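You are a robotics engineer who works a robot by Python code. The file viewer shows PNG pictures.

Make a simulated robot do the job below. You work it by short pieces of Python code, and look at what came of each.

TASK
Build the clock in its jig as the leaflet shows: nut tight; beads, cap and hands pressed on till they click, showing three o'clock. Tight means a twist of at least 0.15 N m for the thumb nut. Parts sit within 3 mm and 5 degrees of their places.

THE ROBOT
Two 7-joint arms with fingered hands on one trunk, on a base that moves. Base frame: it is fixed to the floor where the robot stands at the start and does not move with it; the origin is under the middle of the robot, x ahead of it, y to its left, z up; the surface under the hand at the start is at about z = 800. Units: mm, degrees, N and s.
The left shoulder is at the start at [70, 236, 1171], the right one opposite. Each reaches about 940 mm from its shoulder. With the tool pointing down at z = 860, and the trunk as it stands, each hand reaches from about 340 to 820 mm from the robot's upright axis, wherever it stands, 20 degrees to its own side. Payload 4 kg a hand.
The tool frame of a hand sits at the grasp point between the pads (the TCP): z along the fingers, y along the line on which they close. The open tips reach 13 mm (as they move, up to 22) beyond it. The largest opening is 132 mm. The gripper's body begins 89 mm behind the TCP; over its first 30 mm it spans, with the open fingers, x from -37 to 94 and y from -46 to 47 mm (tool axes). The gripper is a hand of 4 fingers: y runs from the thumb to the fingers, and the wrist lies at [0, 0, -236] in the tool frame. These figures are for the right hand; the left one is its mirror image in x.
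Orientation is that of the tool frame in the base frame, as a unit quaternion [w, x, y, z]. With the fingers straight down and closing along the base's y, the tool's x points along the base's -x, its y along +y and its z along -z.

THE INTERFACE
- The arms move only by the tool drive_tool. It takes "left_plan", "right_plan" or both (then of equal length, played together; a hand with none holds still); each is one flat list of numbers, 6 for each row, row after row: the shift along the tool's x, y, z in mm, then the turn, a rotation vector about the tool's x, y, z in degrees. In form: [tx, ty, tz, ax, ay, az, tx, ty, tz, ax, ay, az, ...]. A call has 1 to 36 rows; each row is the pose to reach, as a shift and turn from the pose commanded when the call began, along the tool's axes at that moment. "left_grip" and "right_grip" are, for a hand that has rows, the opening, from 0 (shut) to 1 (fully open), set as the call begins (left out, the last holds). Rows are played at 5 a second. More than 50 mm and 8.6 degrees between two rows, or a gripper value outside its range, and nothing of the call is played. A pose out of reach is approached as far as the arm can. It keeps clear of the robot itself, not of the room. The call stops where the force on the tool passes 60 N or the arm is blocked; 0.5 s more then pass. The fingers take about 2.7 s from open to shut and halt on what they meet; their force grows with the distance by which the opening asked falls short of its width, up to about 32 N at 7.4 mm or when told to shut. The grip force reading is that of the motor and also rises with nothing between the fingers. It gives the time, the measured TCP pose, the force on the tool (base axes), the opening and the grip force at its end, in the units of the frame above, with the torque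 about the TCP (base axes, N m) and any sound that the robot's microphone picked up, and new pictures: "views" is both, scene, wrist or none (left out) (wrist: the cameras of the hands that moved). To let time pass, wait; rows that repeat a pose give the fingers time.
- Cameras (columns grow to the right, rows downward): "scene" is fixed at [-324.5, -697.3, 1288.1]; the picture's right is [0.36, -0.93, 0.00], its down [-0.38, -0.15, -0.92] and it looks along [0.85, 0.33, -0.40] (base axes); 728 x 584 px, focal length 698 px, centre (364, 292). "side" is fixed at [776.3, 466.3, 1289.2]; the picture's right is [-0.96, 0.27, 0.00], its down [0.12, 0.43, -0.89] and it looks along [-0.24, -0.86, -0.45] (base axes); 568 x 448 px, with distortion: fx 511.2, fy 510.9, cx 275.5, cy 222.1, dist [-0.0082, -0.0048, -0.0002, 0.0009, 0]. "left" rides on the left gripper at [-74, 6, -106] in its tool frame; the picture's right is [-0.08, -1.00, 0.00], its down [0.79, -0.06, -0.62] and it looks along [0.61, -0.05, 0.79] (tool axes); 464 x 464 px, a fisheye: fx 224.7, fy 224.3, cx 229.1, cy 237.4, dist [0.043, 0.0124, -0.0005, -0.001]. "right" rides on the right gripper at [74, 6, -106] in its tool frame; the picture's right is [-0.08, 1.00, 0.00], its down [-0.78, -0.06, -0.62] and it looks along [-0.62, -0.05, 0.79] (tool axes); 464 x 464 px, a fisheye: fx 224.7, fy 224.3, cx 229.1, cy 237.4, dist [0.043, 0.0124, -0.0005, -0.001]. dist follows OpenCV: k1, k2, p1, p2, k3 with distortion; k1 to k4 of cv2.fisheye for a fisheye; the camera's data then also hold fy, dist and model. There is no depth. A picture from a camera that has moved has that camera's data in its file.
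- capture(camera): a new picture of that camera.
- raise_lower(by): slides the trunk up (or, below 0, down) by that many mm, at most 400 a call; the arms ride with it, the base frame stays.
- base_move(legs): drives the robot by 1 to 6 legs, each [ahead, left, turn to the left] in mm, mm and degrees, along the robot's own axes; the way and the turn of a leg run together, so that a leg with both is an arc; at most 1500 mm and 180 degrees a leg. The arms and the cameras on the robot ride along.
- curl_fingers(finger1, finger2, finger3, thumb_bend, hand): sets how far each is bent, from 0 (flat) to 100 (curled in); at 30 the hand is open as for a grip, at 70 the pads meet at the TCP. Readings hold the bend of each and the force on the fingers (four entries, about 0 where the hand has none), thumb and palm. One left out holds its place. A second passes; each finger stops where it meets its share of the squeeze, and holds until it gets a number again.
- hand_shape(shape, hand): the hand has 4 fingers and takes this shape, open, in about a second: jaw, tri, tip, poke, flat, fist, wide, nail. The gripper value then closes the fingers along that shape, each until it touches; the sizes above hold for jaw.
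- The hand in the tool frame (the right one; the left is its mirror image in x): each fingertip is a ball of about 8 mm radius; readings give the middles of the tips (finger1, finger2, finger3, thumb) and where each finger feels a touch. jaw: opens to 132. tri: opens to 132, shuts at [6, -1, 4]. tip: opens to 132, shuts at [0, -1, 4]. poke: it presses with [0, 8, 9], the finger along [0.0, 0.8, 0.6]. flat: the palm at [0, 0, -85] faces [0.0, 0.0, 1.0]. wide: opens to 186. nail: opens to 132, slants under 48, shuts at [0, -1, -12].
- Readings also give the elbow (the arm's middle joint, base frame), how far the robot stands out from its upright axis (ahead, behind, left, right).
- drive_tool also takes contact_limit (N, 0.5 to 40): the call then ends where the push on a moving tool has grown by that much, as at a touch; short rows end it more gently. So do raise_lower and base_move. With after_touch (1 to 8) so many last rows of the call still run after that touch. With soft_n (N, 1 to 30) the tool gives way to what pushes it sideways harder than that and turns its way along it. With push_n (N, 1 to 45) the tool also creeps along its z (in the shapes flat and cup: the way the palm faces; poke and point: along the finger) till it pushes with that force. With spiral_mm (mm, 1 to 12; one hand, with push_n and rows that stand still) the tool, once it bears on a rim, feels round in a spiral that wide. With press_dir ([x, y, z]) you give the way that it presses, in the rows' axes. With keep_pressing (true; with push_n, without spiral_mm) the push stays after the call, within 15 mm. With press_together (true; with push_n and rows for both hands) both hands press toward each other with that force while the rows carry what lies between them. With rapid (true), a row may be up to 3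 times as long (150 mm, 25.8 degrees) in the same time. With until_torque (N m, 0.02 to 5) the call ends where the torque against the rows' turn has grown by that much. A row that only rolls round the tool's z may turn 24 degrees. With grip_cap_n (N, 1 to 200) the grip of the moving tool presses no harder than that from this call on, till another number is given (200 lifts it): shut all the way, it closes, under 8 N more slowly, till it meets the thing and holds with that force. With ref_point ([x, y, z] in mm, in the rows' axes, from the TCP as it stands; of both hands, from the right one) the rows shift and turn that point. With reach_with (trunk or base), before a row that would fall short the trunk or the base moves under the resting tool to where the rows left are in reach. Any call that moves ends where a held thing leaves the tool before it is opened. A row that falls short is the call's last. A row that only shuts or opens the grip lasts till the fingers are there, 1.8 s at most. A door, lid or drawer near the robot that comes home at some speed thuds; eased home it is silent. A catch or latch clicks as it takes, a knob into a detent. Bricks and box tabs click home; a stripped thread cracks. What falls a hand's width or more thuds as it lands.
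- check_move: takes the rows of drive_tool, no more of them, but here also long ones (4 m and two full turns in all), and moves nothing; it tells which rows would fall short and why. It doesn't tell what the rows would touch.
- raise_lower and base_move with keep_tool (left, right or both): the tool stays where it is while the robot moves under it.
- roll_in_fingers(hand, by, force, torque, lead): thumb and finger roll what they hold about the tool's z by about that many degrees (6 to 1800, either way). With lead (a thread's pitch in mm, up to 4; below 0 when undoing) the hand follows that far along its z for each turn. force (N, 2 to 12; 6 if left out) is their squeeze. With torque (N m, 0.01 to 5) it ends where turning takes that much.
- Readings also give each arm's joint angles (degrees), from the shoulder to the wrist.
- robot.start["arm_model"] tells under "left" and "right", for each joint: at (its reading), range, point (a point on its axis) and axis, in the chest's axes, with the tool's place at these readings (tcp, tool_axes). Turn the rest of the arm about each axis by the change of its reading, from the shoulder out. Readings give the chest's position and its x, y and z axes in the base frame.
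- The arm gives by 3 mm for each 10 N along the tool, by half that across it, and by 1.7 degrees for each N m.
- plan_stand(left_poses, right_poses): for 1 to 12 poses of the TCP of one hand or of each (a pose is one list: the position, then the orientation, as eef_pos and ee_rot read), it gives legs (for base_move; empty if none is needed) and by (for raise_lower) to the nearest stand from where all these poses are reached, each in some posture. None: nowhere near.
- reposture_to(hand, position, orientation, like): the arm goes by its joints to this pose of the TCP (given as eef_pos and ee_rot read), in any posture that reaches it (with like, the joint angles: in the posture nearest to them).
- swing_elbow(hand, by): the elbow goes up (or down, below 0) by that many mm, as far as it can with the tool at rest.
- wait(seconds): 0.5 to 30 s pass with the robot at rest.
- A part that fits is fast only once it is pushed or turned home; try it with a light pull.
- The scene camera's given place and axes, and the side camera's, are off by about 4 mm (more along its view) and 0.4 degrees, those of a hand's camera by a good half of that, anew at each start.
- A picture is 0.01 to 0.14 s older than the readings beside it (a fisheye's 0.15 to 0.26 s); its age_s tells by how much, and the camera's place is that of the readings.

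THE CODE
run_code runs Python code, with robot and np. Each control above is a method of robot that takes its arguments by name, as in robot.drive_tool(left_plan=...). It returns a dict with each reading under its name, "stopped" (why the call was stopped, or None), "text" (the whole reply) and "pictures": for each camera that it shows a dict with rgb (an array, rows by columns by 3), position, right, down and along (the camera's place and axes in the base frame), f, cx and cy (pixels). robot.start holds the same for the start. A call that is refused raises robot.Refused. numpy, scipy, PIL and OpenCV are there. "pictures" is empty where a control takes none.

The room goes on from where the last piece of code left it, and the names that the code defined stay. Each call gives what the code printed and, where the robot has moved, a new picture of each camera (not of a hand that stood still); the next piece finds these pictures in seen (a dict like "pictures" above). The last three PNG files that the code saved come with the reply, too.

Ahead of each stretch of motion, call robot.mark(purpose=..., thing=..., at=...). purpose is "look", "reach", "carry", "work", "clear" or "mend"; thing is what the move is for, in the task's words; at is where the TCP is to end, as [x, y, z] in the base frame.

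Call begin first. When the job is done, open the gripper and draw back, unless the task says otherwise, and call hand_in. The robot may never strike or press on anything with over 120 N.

Request:
begin()

```text
The code runs in /workdir/runs/start0.
t: 0.0
left_eef_pos: [485.3, -18.4, 1138.8]
left_ee_rot: [-0.001, 0.0, 1.0, 0.001]
left_ft_force: [-0.2, 0.0, 0.4]
left_moment: [-0.04, 0.0, 0.03]
left_grip_width: 131.7
left_grasp_force: 0.0
left_shape: jaw
left_bend: [30.0, 30.0, 30.0, 30.0]
left_finger forces: [0.0, 0.0, 0.0, 0.1, 0.0, 0.1]
left_fingertips: [[-23.1, 73.6, 4.7], [0.0, 74.2, 4.6], [22.6, 74.0, 5.0], [-0.1, -75.9, 3.6]]
left_joint angles: [138.2, 3.6, -107.5, 83.5, -83.7, 49.1, -105.0]
left_elbow: [308.6, 229.6, 1422.9]
right_eef_pos: [381.1, -519.9, 1142.9]
right_ee_rot: [-0.001, 0.0, 1.0, 0.001]
right_ft_force: [0.6, 0.5, -0.4]
right_moment: [-0.01, 0.01, 0.0]
right_grip_width: 131.8
right_grasp_force: 0.1
right_shape: jaw
right_bend: [30.0, 30.0, 30.0, 30.0]
right_finger forces: [0.0, 0.1, 0.0, 0.1, 0.1, 0.0]
right_fingertips: [[22.8, 73.9, 5.4], [-0.1, 74.3, 5.1], [-23.1, 74.3, 4.9], [-0.3, -74.7, 3.6]]
right_joint angles: [3.9, 142.8, -5.9, 100.8, -76.5, 51.3, 12.5]
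right_elbow: [81.1, -447.9, 1448.4]
trunk travel left (down, up): [-650.0, 290.0]
robot x, y, heading: [-0.8, 0.2, -0.1]
stands out: [585.0, 288.0, 302.0, 607.0]
chest position: [2.3, -1.5, 1171.3]
chest axes: [[1.0, 0.0, -0.0027], [0.0, 1.0, 0.0017], [0.0027, -0.0017, 1.0]]
at 0 s; pictures: scene, right, left, side
```

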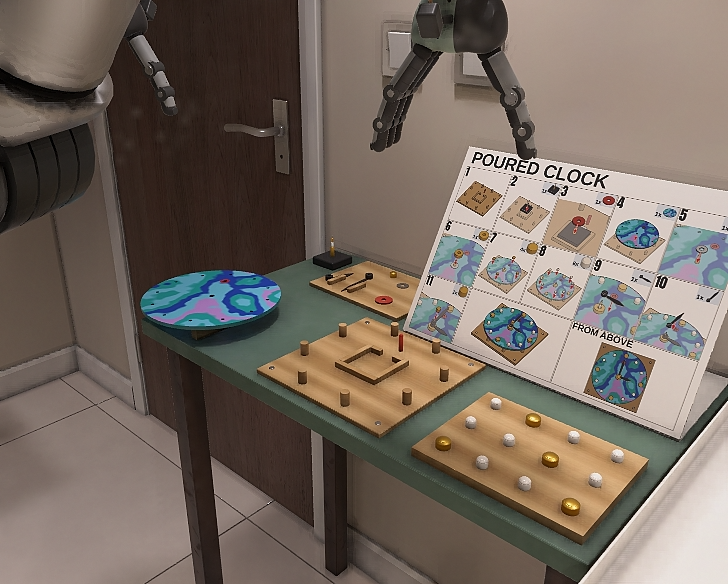

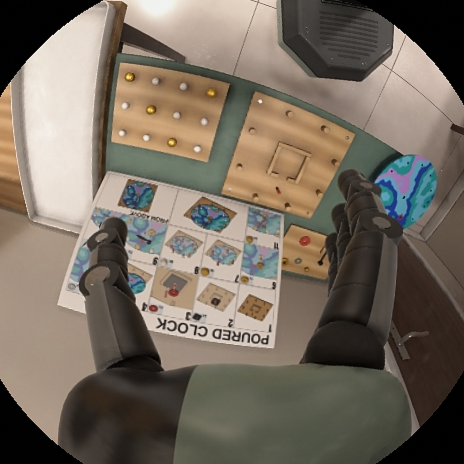

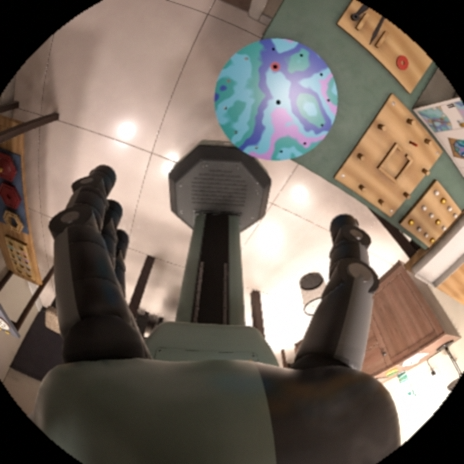

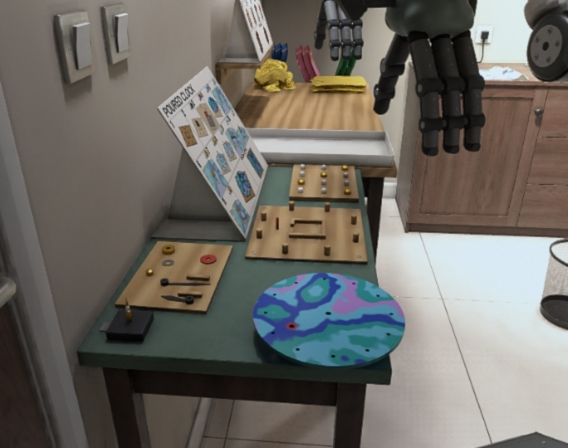

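```python
from PIL import Image
import cv2, json
st=robot.start
print(st.keys())
for k,v in st['pictures'].items():
    print(k,{a:(b if a!='rgb' else b.shape) for a,b in v.items()})
print(st['arm_model'])
def crop(p,box,s,name):
    im=Image.fromarray(p['rgb'] if isinstance(p,dict) else p).crop(box)
    im=im.resize((int(im.width*s),int(im.height*s)),Image.LANCZOS); im.save(name); return im
P0=st['pictures']
crop(P0['scene'],(400,140,728,440),4,'a.png')
crop(P0['right'],(50,160,300,360),5,'b.png').rotate(180).save('b.png')
crop(P0['side'],(70,150,420,390),4,'c.png')
```

```text
dict_keys(['stopped', 'text', 't', 'left_eef_pos', 'left_ee_rot', 'left_ft_force', 'left_moment', 'left_grip_width', 'left_grasp_force', 'left_shape', 'left_bend', 'left_finger forces', 'left_fingertips', 'left_joint angles', 'left_elbow', 'right_eef_pos', 'right_ee_rot', 'right_ft_force', 'right_moment', 'right_grip_width', 'right_grasp_force', 'right_shape', 'right_bend', 'right_finger forces', 'right_fingertips', 'right_joint angles', 'right_elbow', 'trunk travel left (down, up)', 'robot x, y, heading', 'stands out', 'chest position', 'chest axes', 'pictures', 'arm_model'])
scene {'position': array([-324.5, -697.3, 1288.1]), 'right': array([ 0.3615, -0.9324,  0.    ]), 'down': array([-0.3757, -0.1457, -0.9152]), 'along': array([ 0.8533,  0.3309, -0.403 ]), 'f': 698.1, 'cx': 364.0, 'cy': 292.0, 'age_s': 0.06, 'rgb': (584, 728, 3)}
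right {'position': array([ 306.8, -514.8, 1250. ]), 'right': array([7.590e-02, 9.971e-01, 8.000e-04]), 'down': array([ 0.7865, -0.0604,  0.6147]), 'along': array([ 0.613 , -0.0461, -0.7888]), 'f': 224.7, 'cx': 229.1, 'cy': 237.4, 'fy': 224.3, 'dist': array([ 0.043 ,  0.0124, -0.0005, -0.001 ]), 'model': 'fisheye', 'age_s': 0.183, 'rgb': (464, 464, 3)}
left {'position': array([ 559. ,  -11.6, 1244.1]), 'right': array([ 0.077 , -0.997 , -0.0017]), 'down': array([-0.7849, -0.0617,  0.6166]), 'along': array([-0.6148, -0.0461, -0.7873]), 'f': 224.7, 'cx': 229.1, 'cy': 237.4, 'fy': 224.3, 'dist': array([ 0.043 ,  0.0124, -0.0005, -0.001 ]), 'model': 'fisheye', 'age_s': 0.177, 'rgb': (464, 464, 3)}
side {'position': array([ 776.3,  466.3, 1289.2]), 'right': array([-0.9626,  0.2709,  0.    ]), 'down': array([ 0.1217,  0.4326, -0.8933]), 'along': array([-0.242 , -0.8599, -0.4494]), 'f': 511.2, 'cx': 275.5, 'cy': 222.1, 'fy': 510.9, 'dist': array([-0.0082, -0.0048, -0.0002,  0.0009,  0.    ]), 'model': 'radial', 'age_s': 0.06, 'rgb': (448, 568, 3)}
{'left': {'at': [138.15, 3.59, -107.51, 83.45, -83.66, 49.07, -105.03], 'range': [[-66.0, 170.0], [-23.0, 147.0], [-147.0, 147.0], [2.0, 144.0], [-84.0, 84.0], [-115.0, 115.0], [-172.0, 172.0]], 'point': [[66.9, 164.2, 0.2], [66.9, 237.5, 0.1], [136.0, 244.2, 77.7], [305.8, 229.8, 254.0], [420.3, -27.8, 258.8], [477.8, -12.6, 207.6], [478.0, -12.7, 152.6]], 'axis': [[0.0, -1.0, 0.0017], [-0.7467, 0.0011, 0.6652], [-0.6639, -0.0638, -0.7451], [0.6996, 0.2992, -0.6489], [-0.6294, -0.172, -0.7578], [-0.2591, 0.9659, -0.0041], [-0.0044, 0.003, 1.0]], 'slides': [False, False, False, False, False, False, False], 'tcp': [478.8, -13.3, -28.8], 'tool_axes': [[-1.0, 0.0003, -0.0044], [0.0003, 1.0, -0.003], [0.0044, -0.003, -1.0]]}, 'right': {'at':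 [3.9, 142.79, -5.93, 100.83, -76.51, 51.33, 12.53], 'range': [[-66.0, 170.0], [-23.0, 147.0], [-147.0, 147.0], [2.0, 144.0], [-84.0, 84.0], [-115.0, 115.0], [-172.0, 172.0]], 'point': [[66.8, -160.3, 0.7], [66.8, -233.5, 0.9], [61.0, -296.4, 83.7], [78.6, -445.7, 277.4], [359.9, -455.6, 262.3], [373.4, -515.6, 213.5], [373.7, -515.7, 158.5]], 'axis': [[0.0, -1.0, 0.0017], [-0.9975, -0.0001, -0.0707], [-0.0563, -0.6034, 0.7954], [0.0605, 0.7932, 0.606], [0.132, -0.6081, 0.7828], [0.9762, 0.2168, 0.0038], [0.0044, -0.0024, -1.0]], 'slides': [False, False, False, False, False, False, False], 'tcp': [374.5, -516.1, -22.8], 'tool_axes': [[-1.0, 0.0001, -0.0044], [0.0001, 1.0, -0.0024], [0.0044, -0.0024, -1.0]]}}
at 0 s; pictures: a.png, b.png, c.png
```

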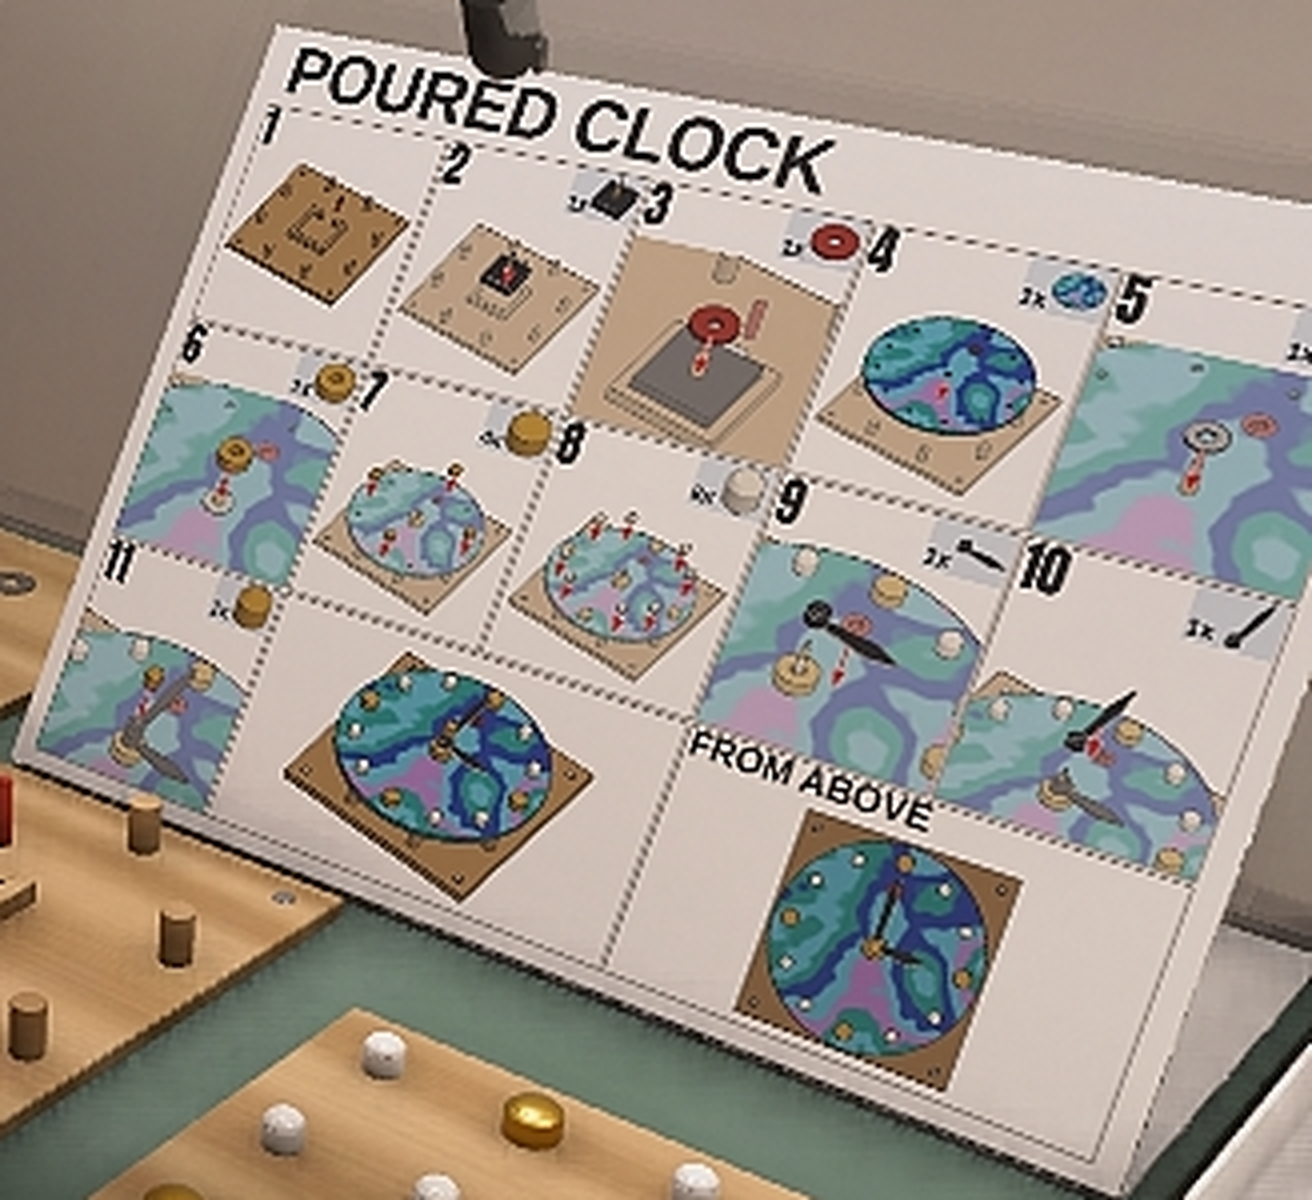

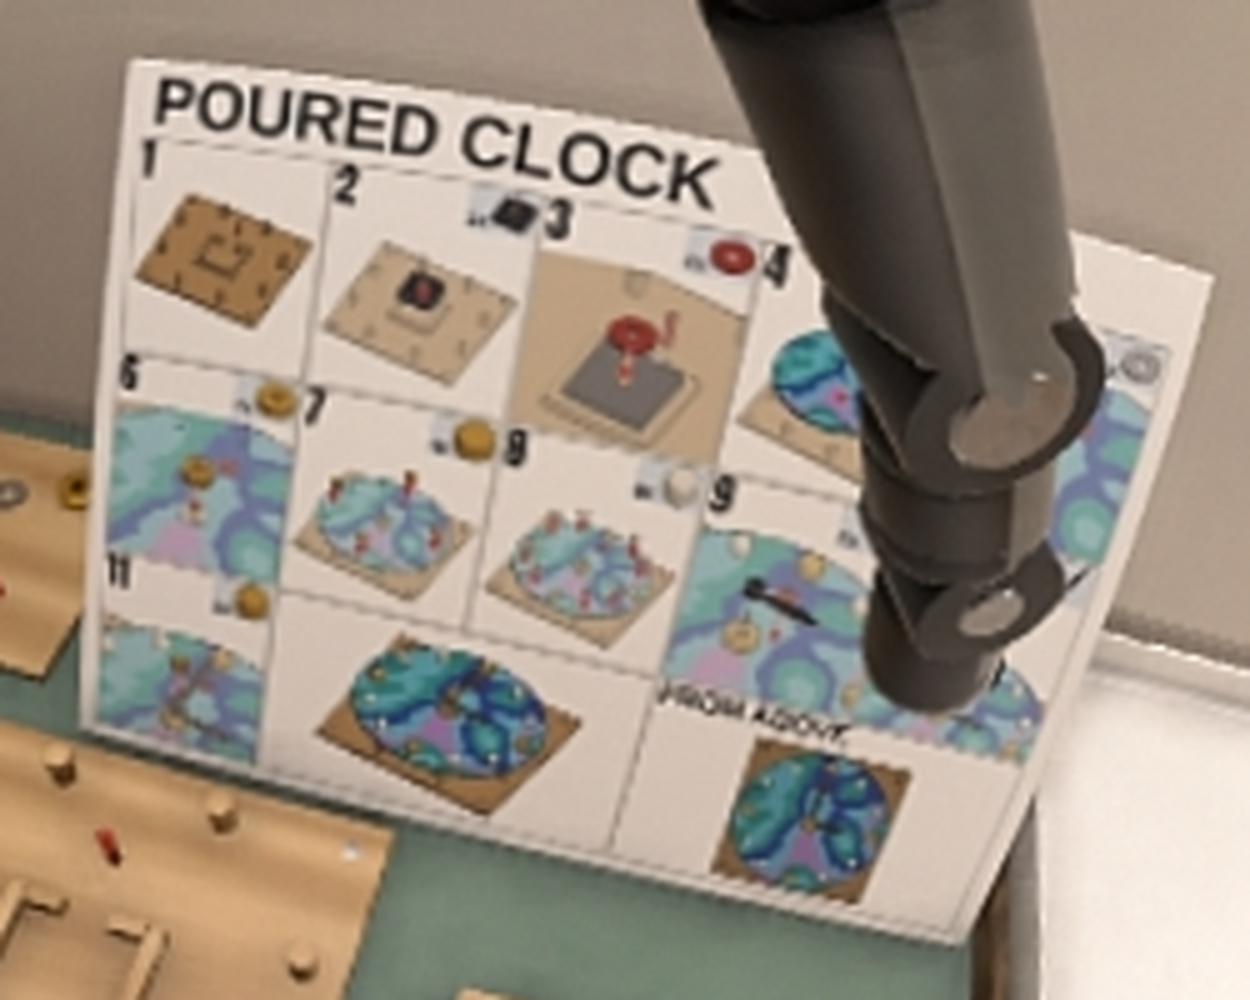

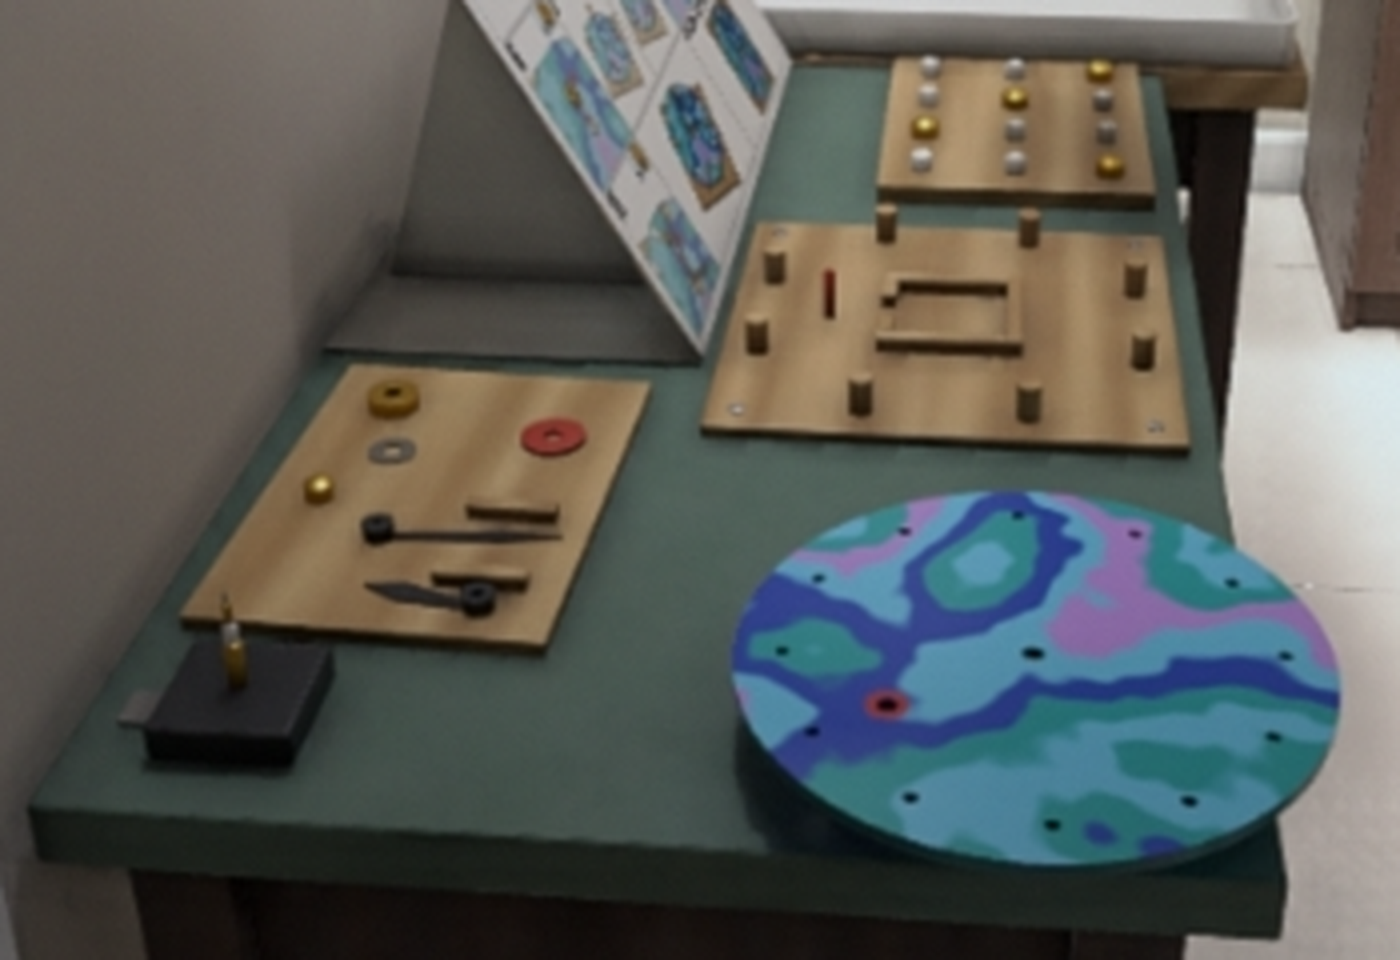

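```python
from scipy.spatial.transform import Rotation as Rot
from scipy.optimize import least_squares
from PIL import ImageDraw
def camR(p):
    R=np.array([p['right'],p['down'],p['along']],float)
    u,s,vt=np.linalg.svd(R); return u@vt
def proj(p,X):
    X=np.atleast_2d(np.array(X,float)); c=(X-p['position'])@camR(p).T
    fx=p['f']; fy=p.get('fy',fx); m=p.get('model')
    if m=='fisheye':
        r=np.hypot(c[:,0],c[:,1]); th=np.arctan2(r,c[:,2]); k=p['dist']
        td=th*(1+k[0]*th**2+k[1]*th**4+k[2]*th**6+k[3]*th**8); s=td/np.maximum(r,1e-9)
        x=c[:,0]*s;y=c[:,1]*s
    else:
        x=c[:,0]/c[:,2];y=c[:,1]/c[:,2]
        if m=='radial':
            k1,k2,p1,p2,k3=p['dist']; r2=x*x+y*y; g=1+k1*r2+k2*r2**2+k3*r2**3
            x,y=x*g+2*p1*x*y+p2*(r2+2*x*x), y*g+p1*(r2+2*y*y)+2*p2*x*y
    return np.c_[fx*x+p['cx'],fy*y+p['cy']]
def ray(p,uv):
    fx=p['f']; fy=p.get('fy',fx); m=p.get('model')
    x=(uv[0]-p['cx'])/fx;y=(uv[1]-p['cy'])/fy
    if m=='fisheye':
        td=np.hypot(x,y);k=p['dist'];th=td
        for i in range(30): th=td/(1+k[0]*th**2+k[1]*th**4+k[2]*th**6+k[3]*th**8)
        c=np.array([x/td*np.sin(th),y/td*np.sin(th),np.cos(th)])
    else:
        if m=='radial':
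            K=np.array([[fx,0,p['cx']],[0,fy,p['cy']],[0,0,1]])
            x,y=cv2.undistortPoints(np.array([[uv]],float),K,np.array(p['dist']))[0,0]
        c=np.array([x,y,1]);c/=np.linalg.norm(c)
    return camR(p).T@c
def onz(p,uv,z):
    d=ray(p,uv);return p['position']+d*(z-p['position'][2])/d[2]
def tri(obs):
    A=np.zeros((3,3));b=np.zeros(3)
    for p,uv in obs:
        d=ray(p,uv);M=np.eye(3)-np.outer(d,d);A+=M;b+=M@p['position']
    X=np.linalg.solve(A,b)
    return X,[np.round(proj(p,X)[0]-uv,2) for p,uv in obs]
def ortho(p,c,half,z,s,name=None,grid=10,marks=None,gain=1.0):
    # top view: up=+x, left=+y
    hx,hy=(half,half) if np.isscalar(half) else half
    H=int(2*hx*s);W=int(2*hy*s)
    v,u=np.mgrid[0:H,0:W]
    X=np.c_[(c[0]+hx-(v.ravel()+.5)/s),(c[1]+hy-(u.ravel()+.5)/s),np.full(H*W,z)]
    uv=proj(p,X).astype(np.float32)
    im=cv2.remap(p['rgb'],uv[:,0].reshape(H,W),uv[:,1].reshape(H,W),cv2.INTER_CUBIC)
    im=np.clip(im*gain,0,255).astype(np.uint8)
    im=Image.fromarray(im);d=ImageDraw.Draw(im)
    if grid:
        for x in np.arange(np.ceil((c[0]-hx)/grid)*grid,c[0]+hx,grid):
            vv=(c[0]+hx-x)*s;d.line([0,vv,8,vv],fill=(255,255,0));d.text((10,vv-5),'%d'%x,fill=(255,255,0))
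            for y in np.arange(np.ceil((c[1]-hy)/grid)*grid,c[1]+hy,grid):
                uu=(c[1]+hy-y)*s;d.ellipse([uu-1,vv-1,uu+1,vv+1],fill=(255,255,0))
        for y in np.arange(np.ceil((c[1]-hy)/grid)*grid,c[1]+hy,grid):
            uu=(c[1]+hy-y)*s;d.line([uu,0,uu,8],fill=(255,255,0));d.text((uu-10,10),'%d'%y,fill=(255,255,0))
    for m in marks or []:
        uu=(c[1]+hy-m[1])*s;vv=(c[0]+hx-m[0])*s
        d.line([uu-6,vv,uu+6,vv],fill=(255,0,255));d.line([uu,vv-6,uu,vv+6],fill=(255,0,255))
        if len(m)>2 and m[2]<300: r=m[2]*s;d.ellipse([uu-r,vv-r,uu+r,vv+r],outline=(255,0,255))
    if name: im.save(name)
    return im
def zoom(p,box,s,name=None,pts=None,gain=1.0,step=10):
    rgb=p['rgb'];x0,y0,x1,y1=[int(round(b)) for b in box]
    im=Image.fromarray(np.clip(rgb*gain,0,255).astype(np.uint8)).crop((x0,y0,x1,y1)).resize((int((x1-x0)*s),int((y1-y0)*s)),Image.BICUBIC)
    d=ImageDraw.Draw(im)
    for x in range(int(np.ceil(x0/step))*step,x1,step):
        u=(x-x0+.5)*s;d.line([u,0,u,6],fill=(255,255,0));d.text((u-8,8),str(x),fill=(255,255,0))
    for y in range(int(np.ceil(y0/step))*step,y1,step):
        v=(y-y0+.5)*s;d.line([0,v,6,v],fill=(255,255,0));d.text((8,v-5),str(y),fill=(255,255,0))
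    if pts is not None:
        for q in proj(p,pts):
            u=(q[0]-x0+.5)*s;v=(q[1]-y0+.5)*s;d.ellipse([u-1.5,v-1.5,u+1.5,v+1.5],fill=(255,0,255))
    if name: im.save(name)
    return im
def hcat(ims,name):
    W=sum(i.width for i in ims);H=max(i.height for i in ims);o=Image.new('RGB',(W,H));x=0
    for i in ims:o.paste(i,(x,0));x+=i.width
    o.save(name);return o
np.set_printoptions(precision=2,suppress=True,linewidth=160)
zoom(P0['scene'],(130,225,430,365),5,'a.png')
zoom(P0['scene'],(250,305,500,445),6,'b.png')
zoom(P0['left'],(200,0,464,260),5,'c.png')
```

```text
at 0 s; pictures: a.png, b.png, c.png
```

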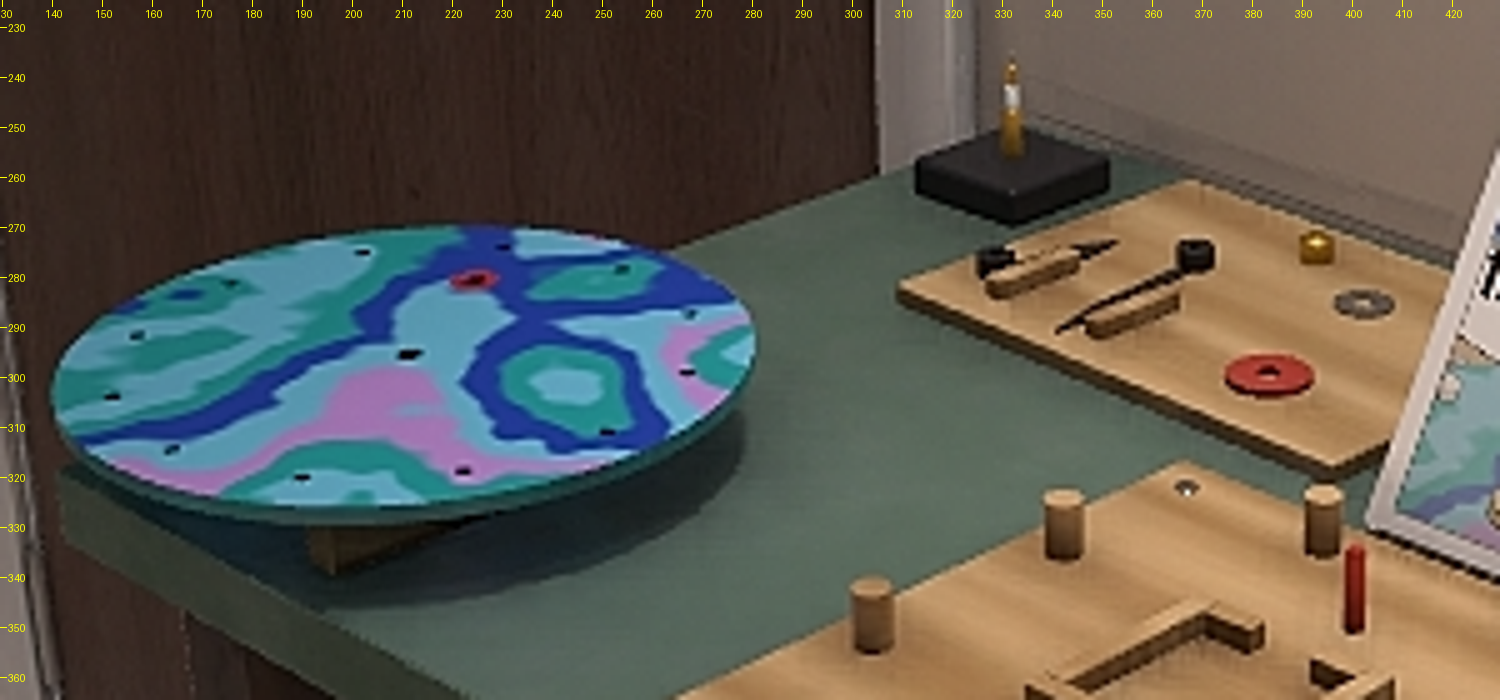

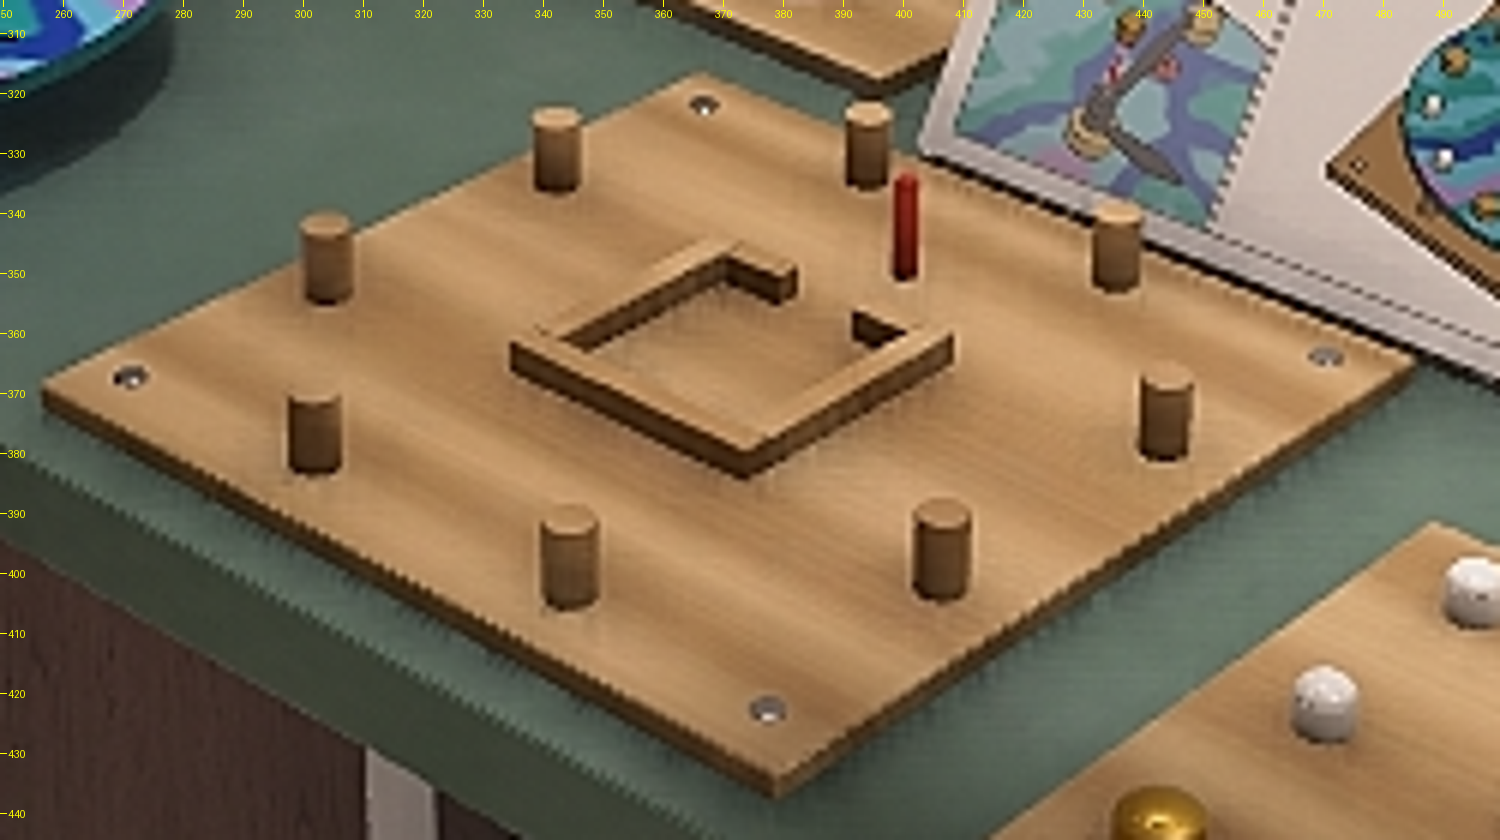

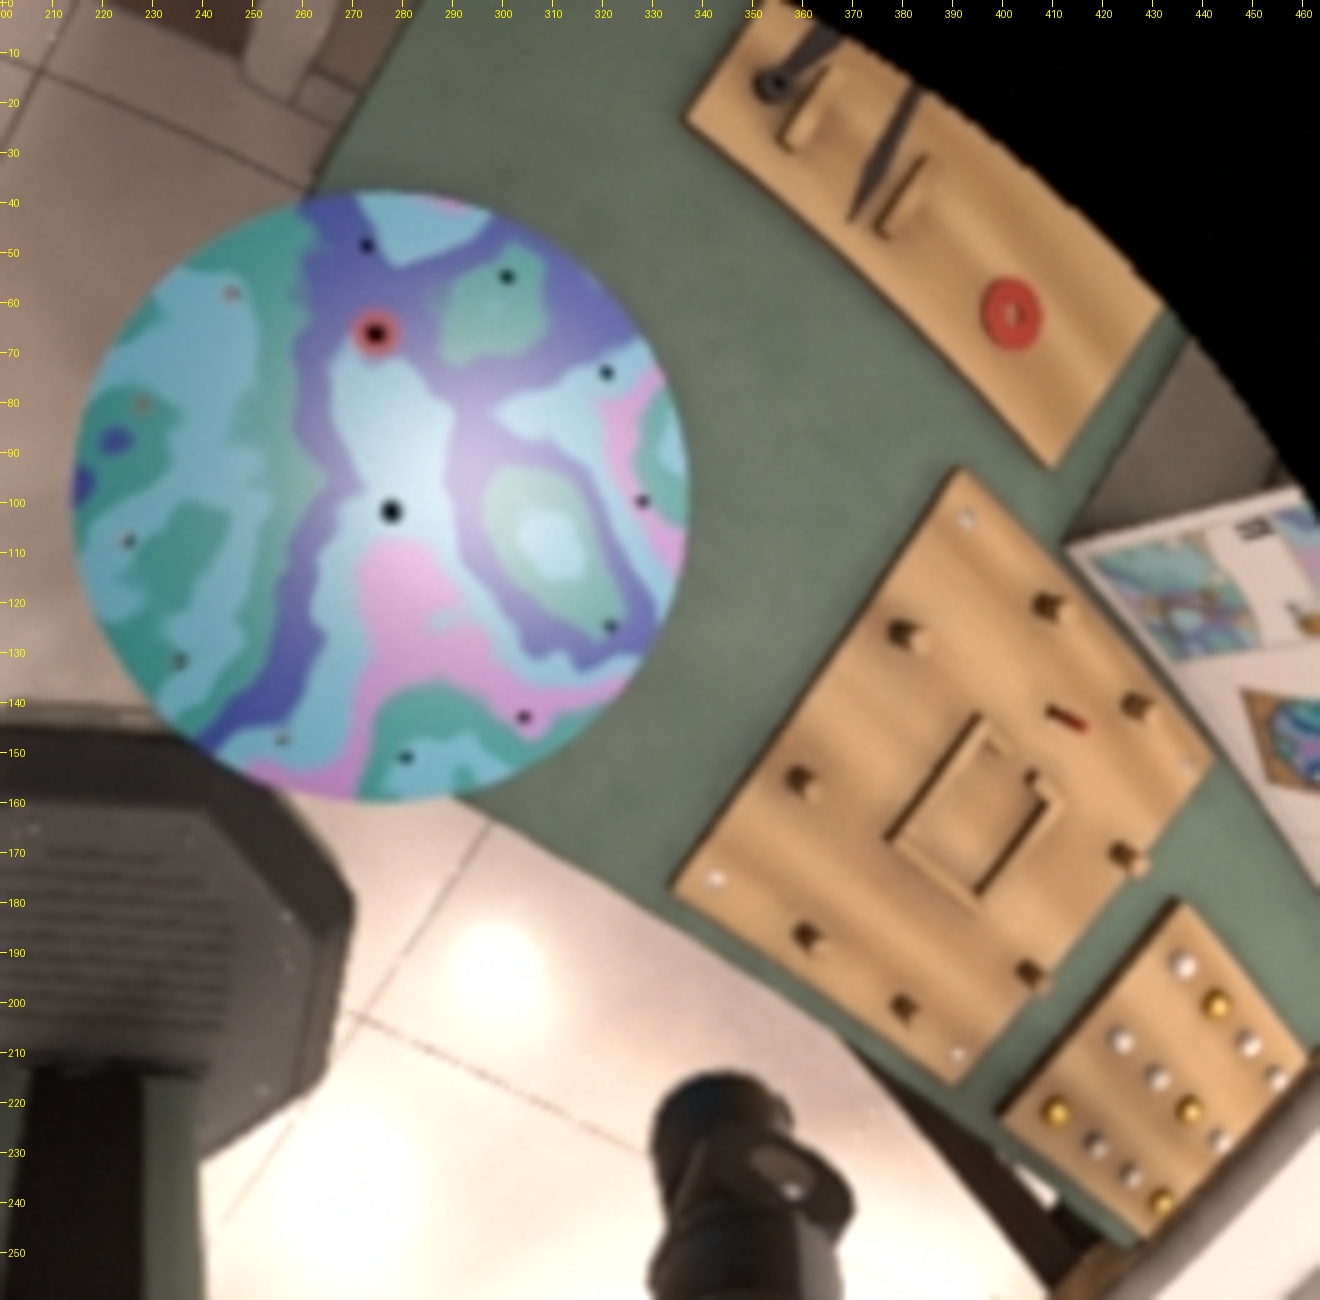

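```python
zoom(P0['right'],(100,50,370,290),5,'a.png')
zoom(P0['side'],(230,155,380,275),8,'b.png')
zoom(P0['scene'],(400,380,660,550),5,'c.png')
```

```text
at 0 s; pictures: a.png, b.png, c.png
```

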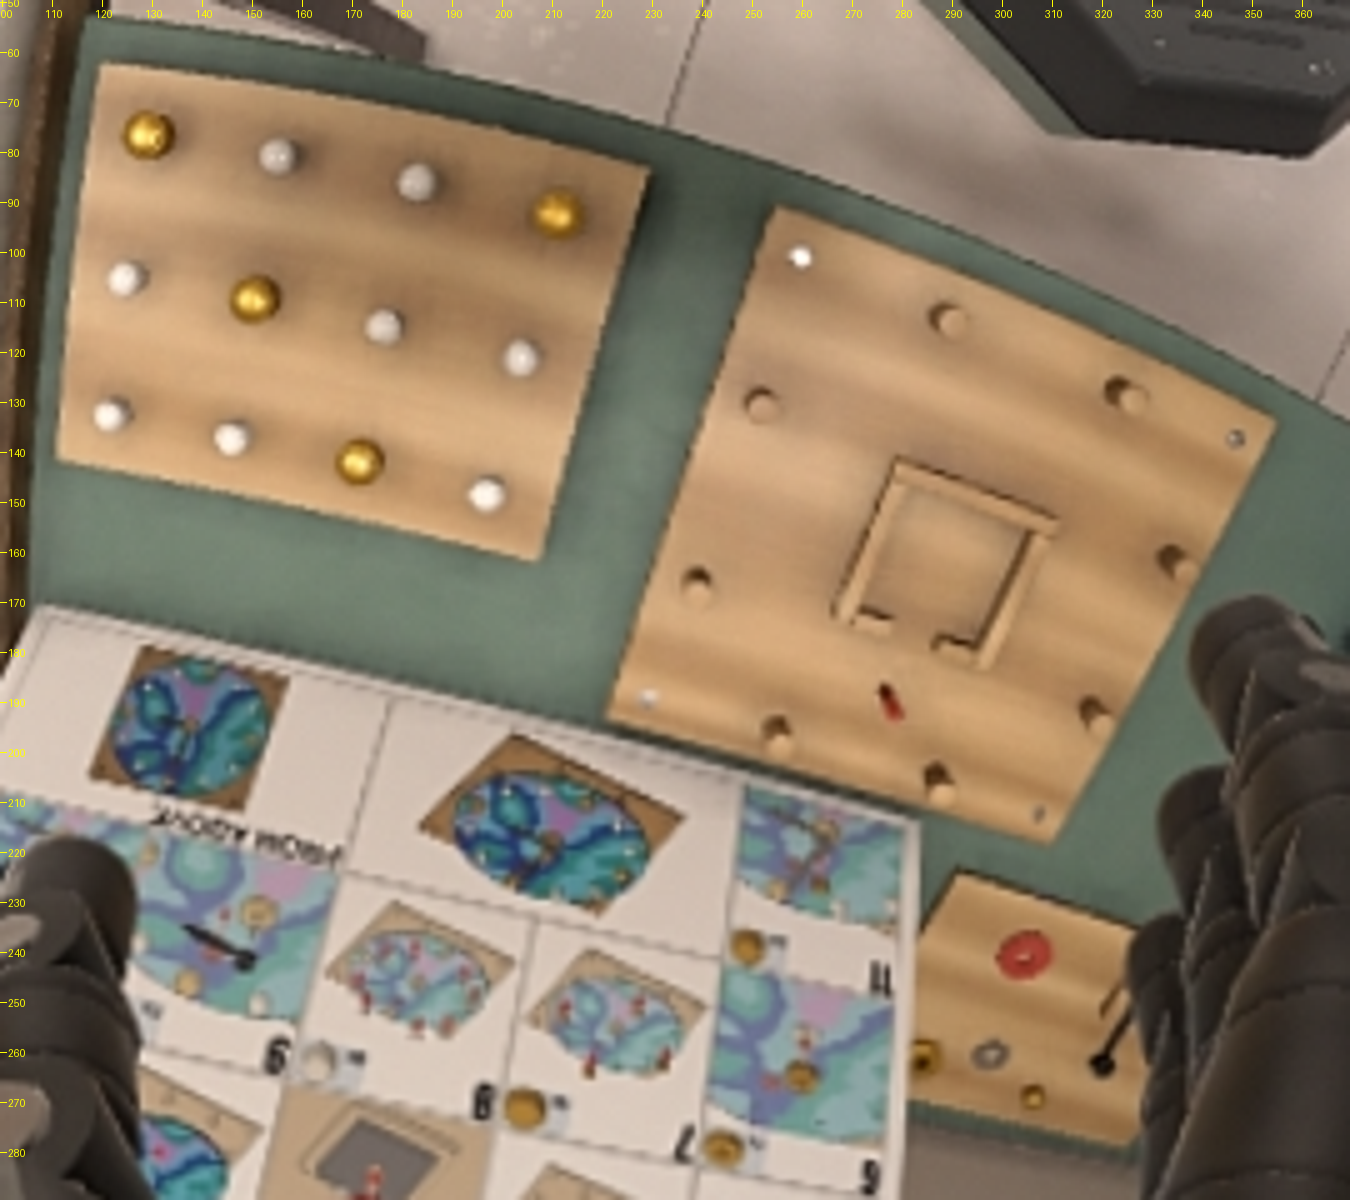

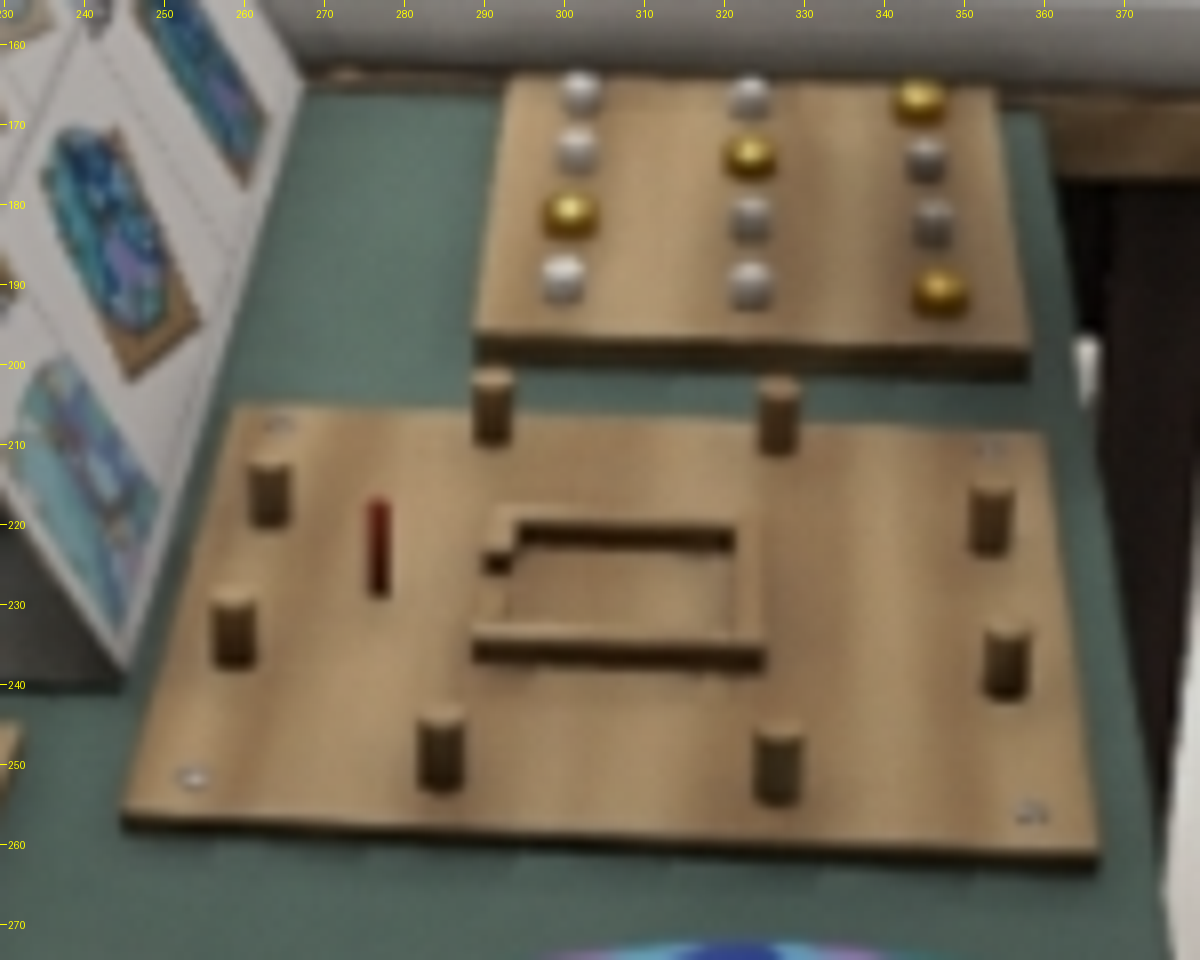

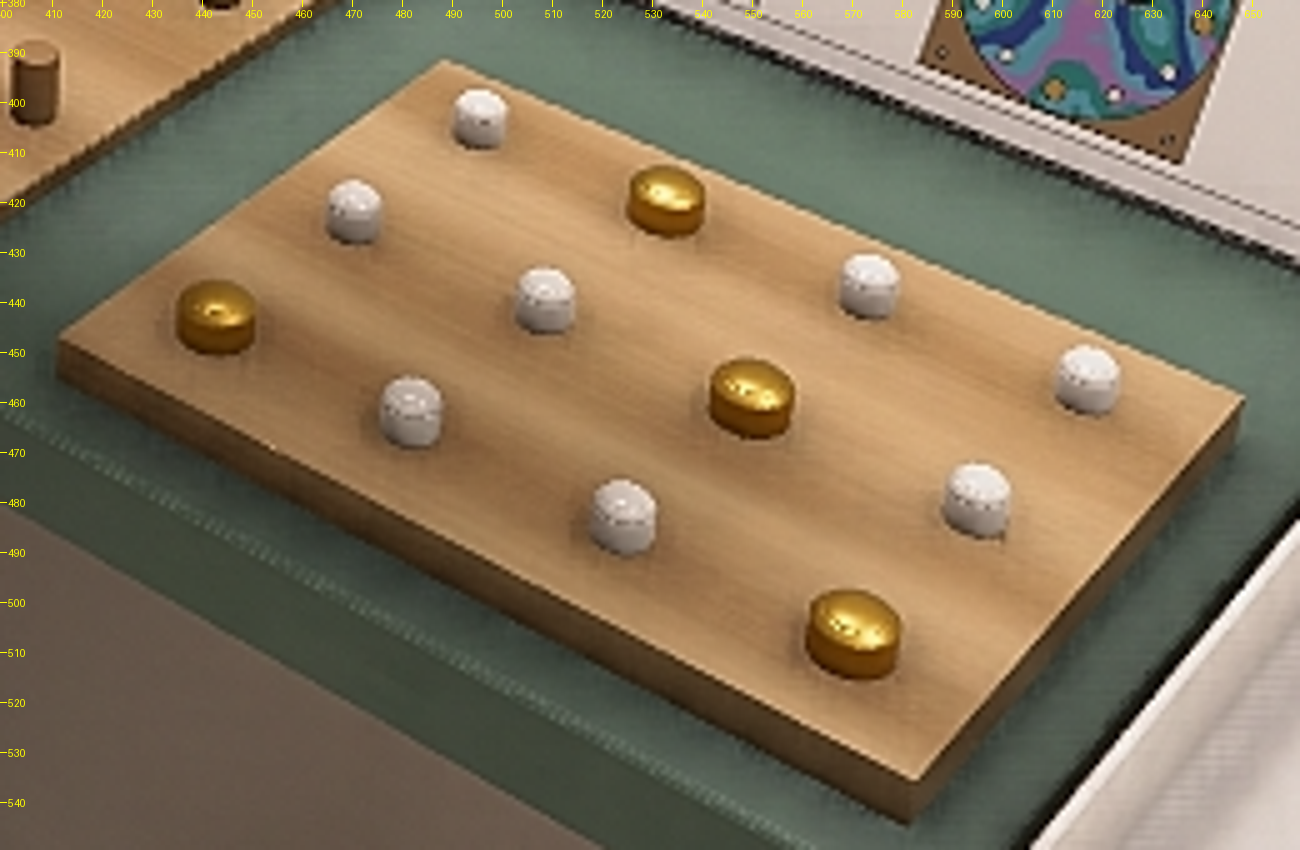

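```python
zoom(P0['side'],(90,235,240,350),9,'a.png',gain=1.5)
zoom(P0['side'],(245,265,415,375),8,'b.png',gain=1.2)
zoom(P0['right'],(275,145,445,290),8,'c.png')
```

```text
at 0 s; pictures: a.png, b.png, c.png
```

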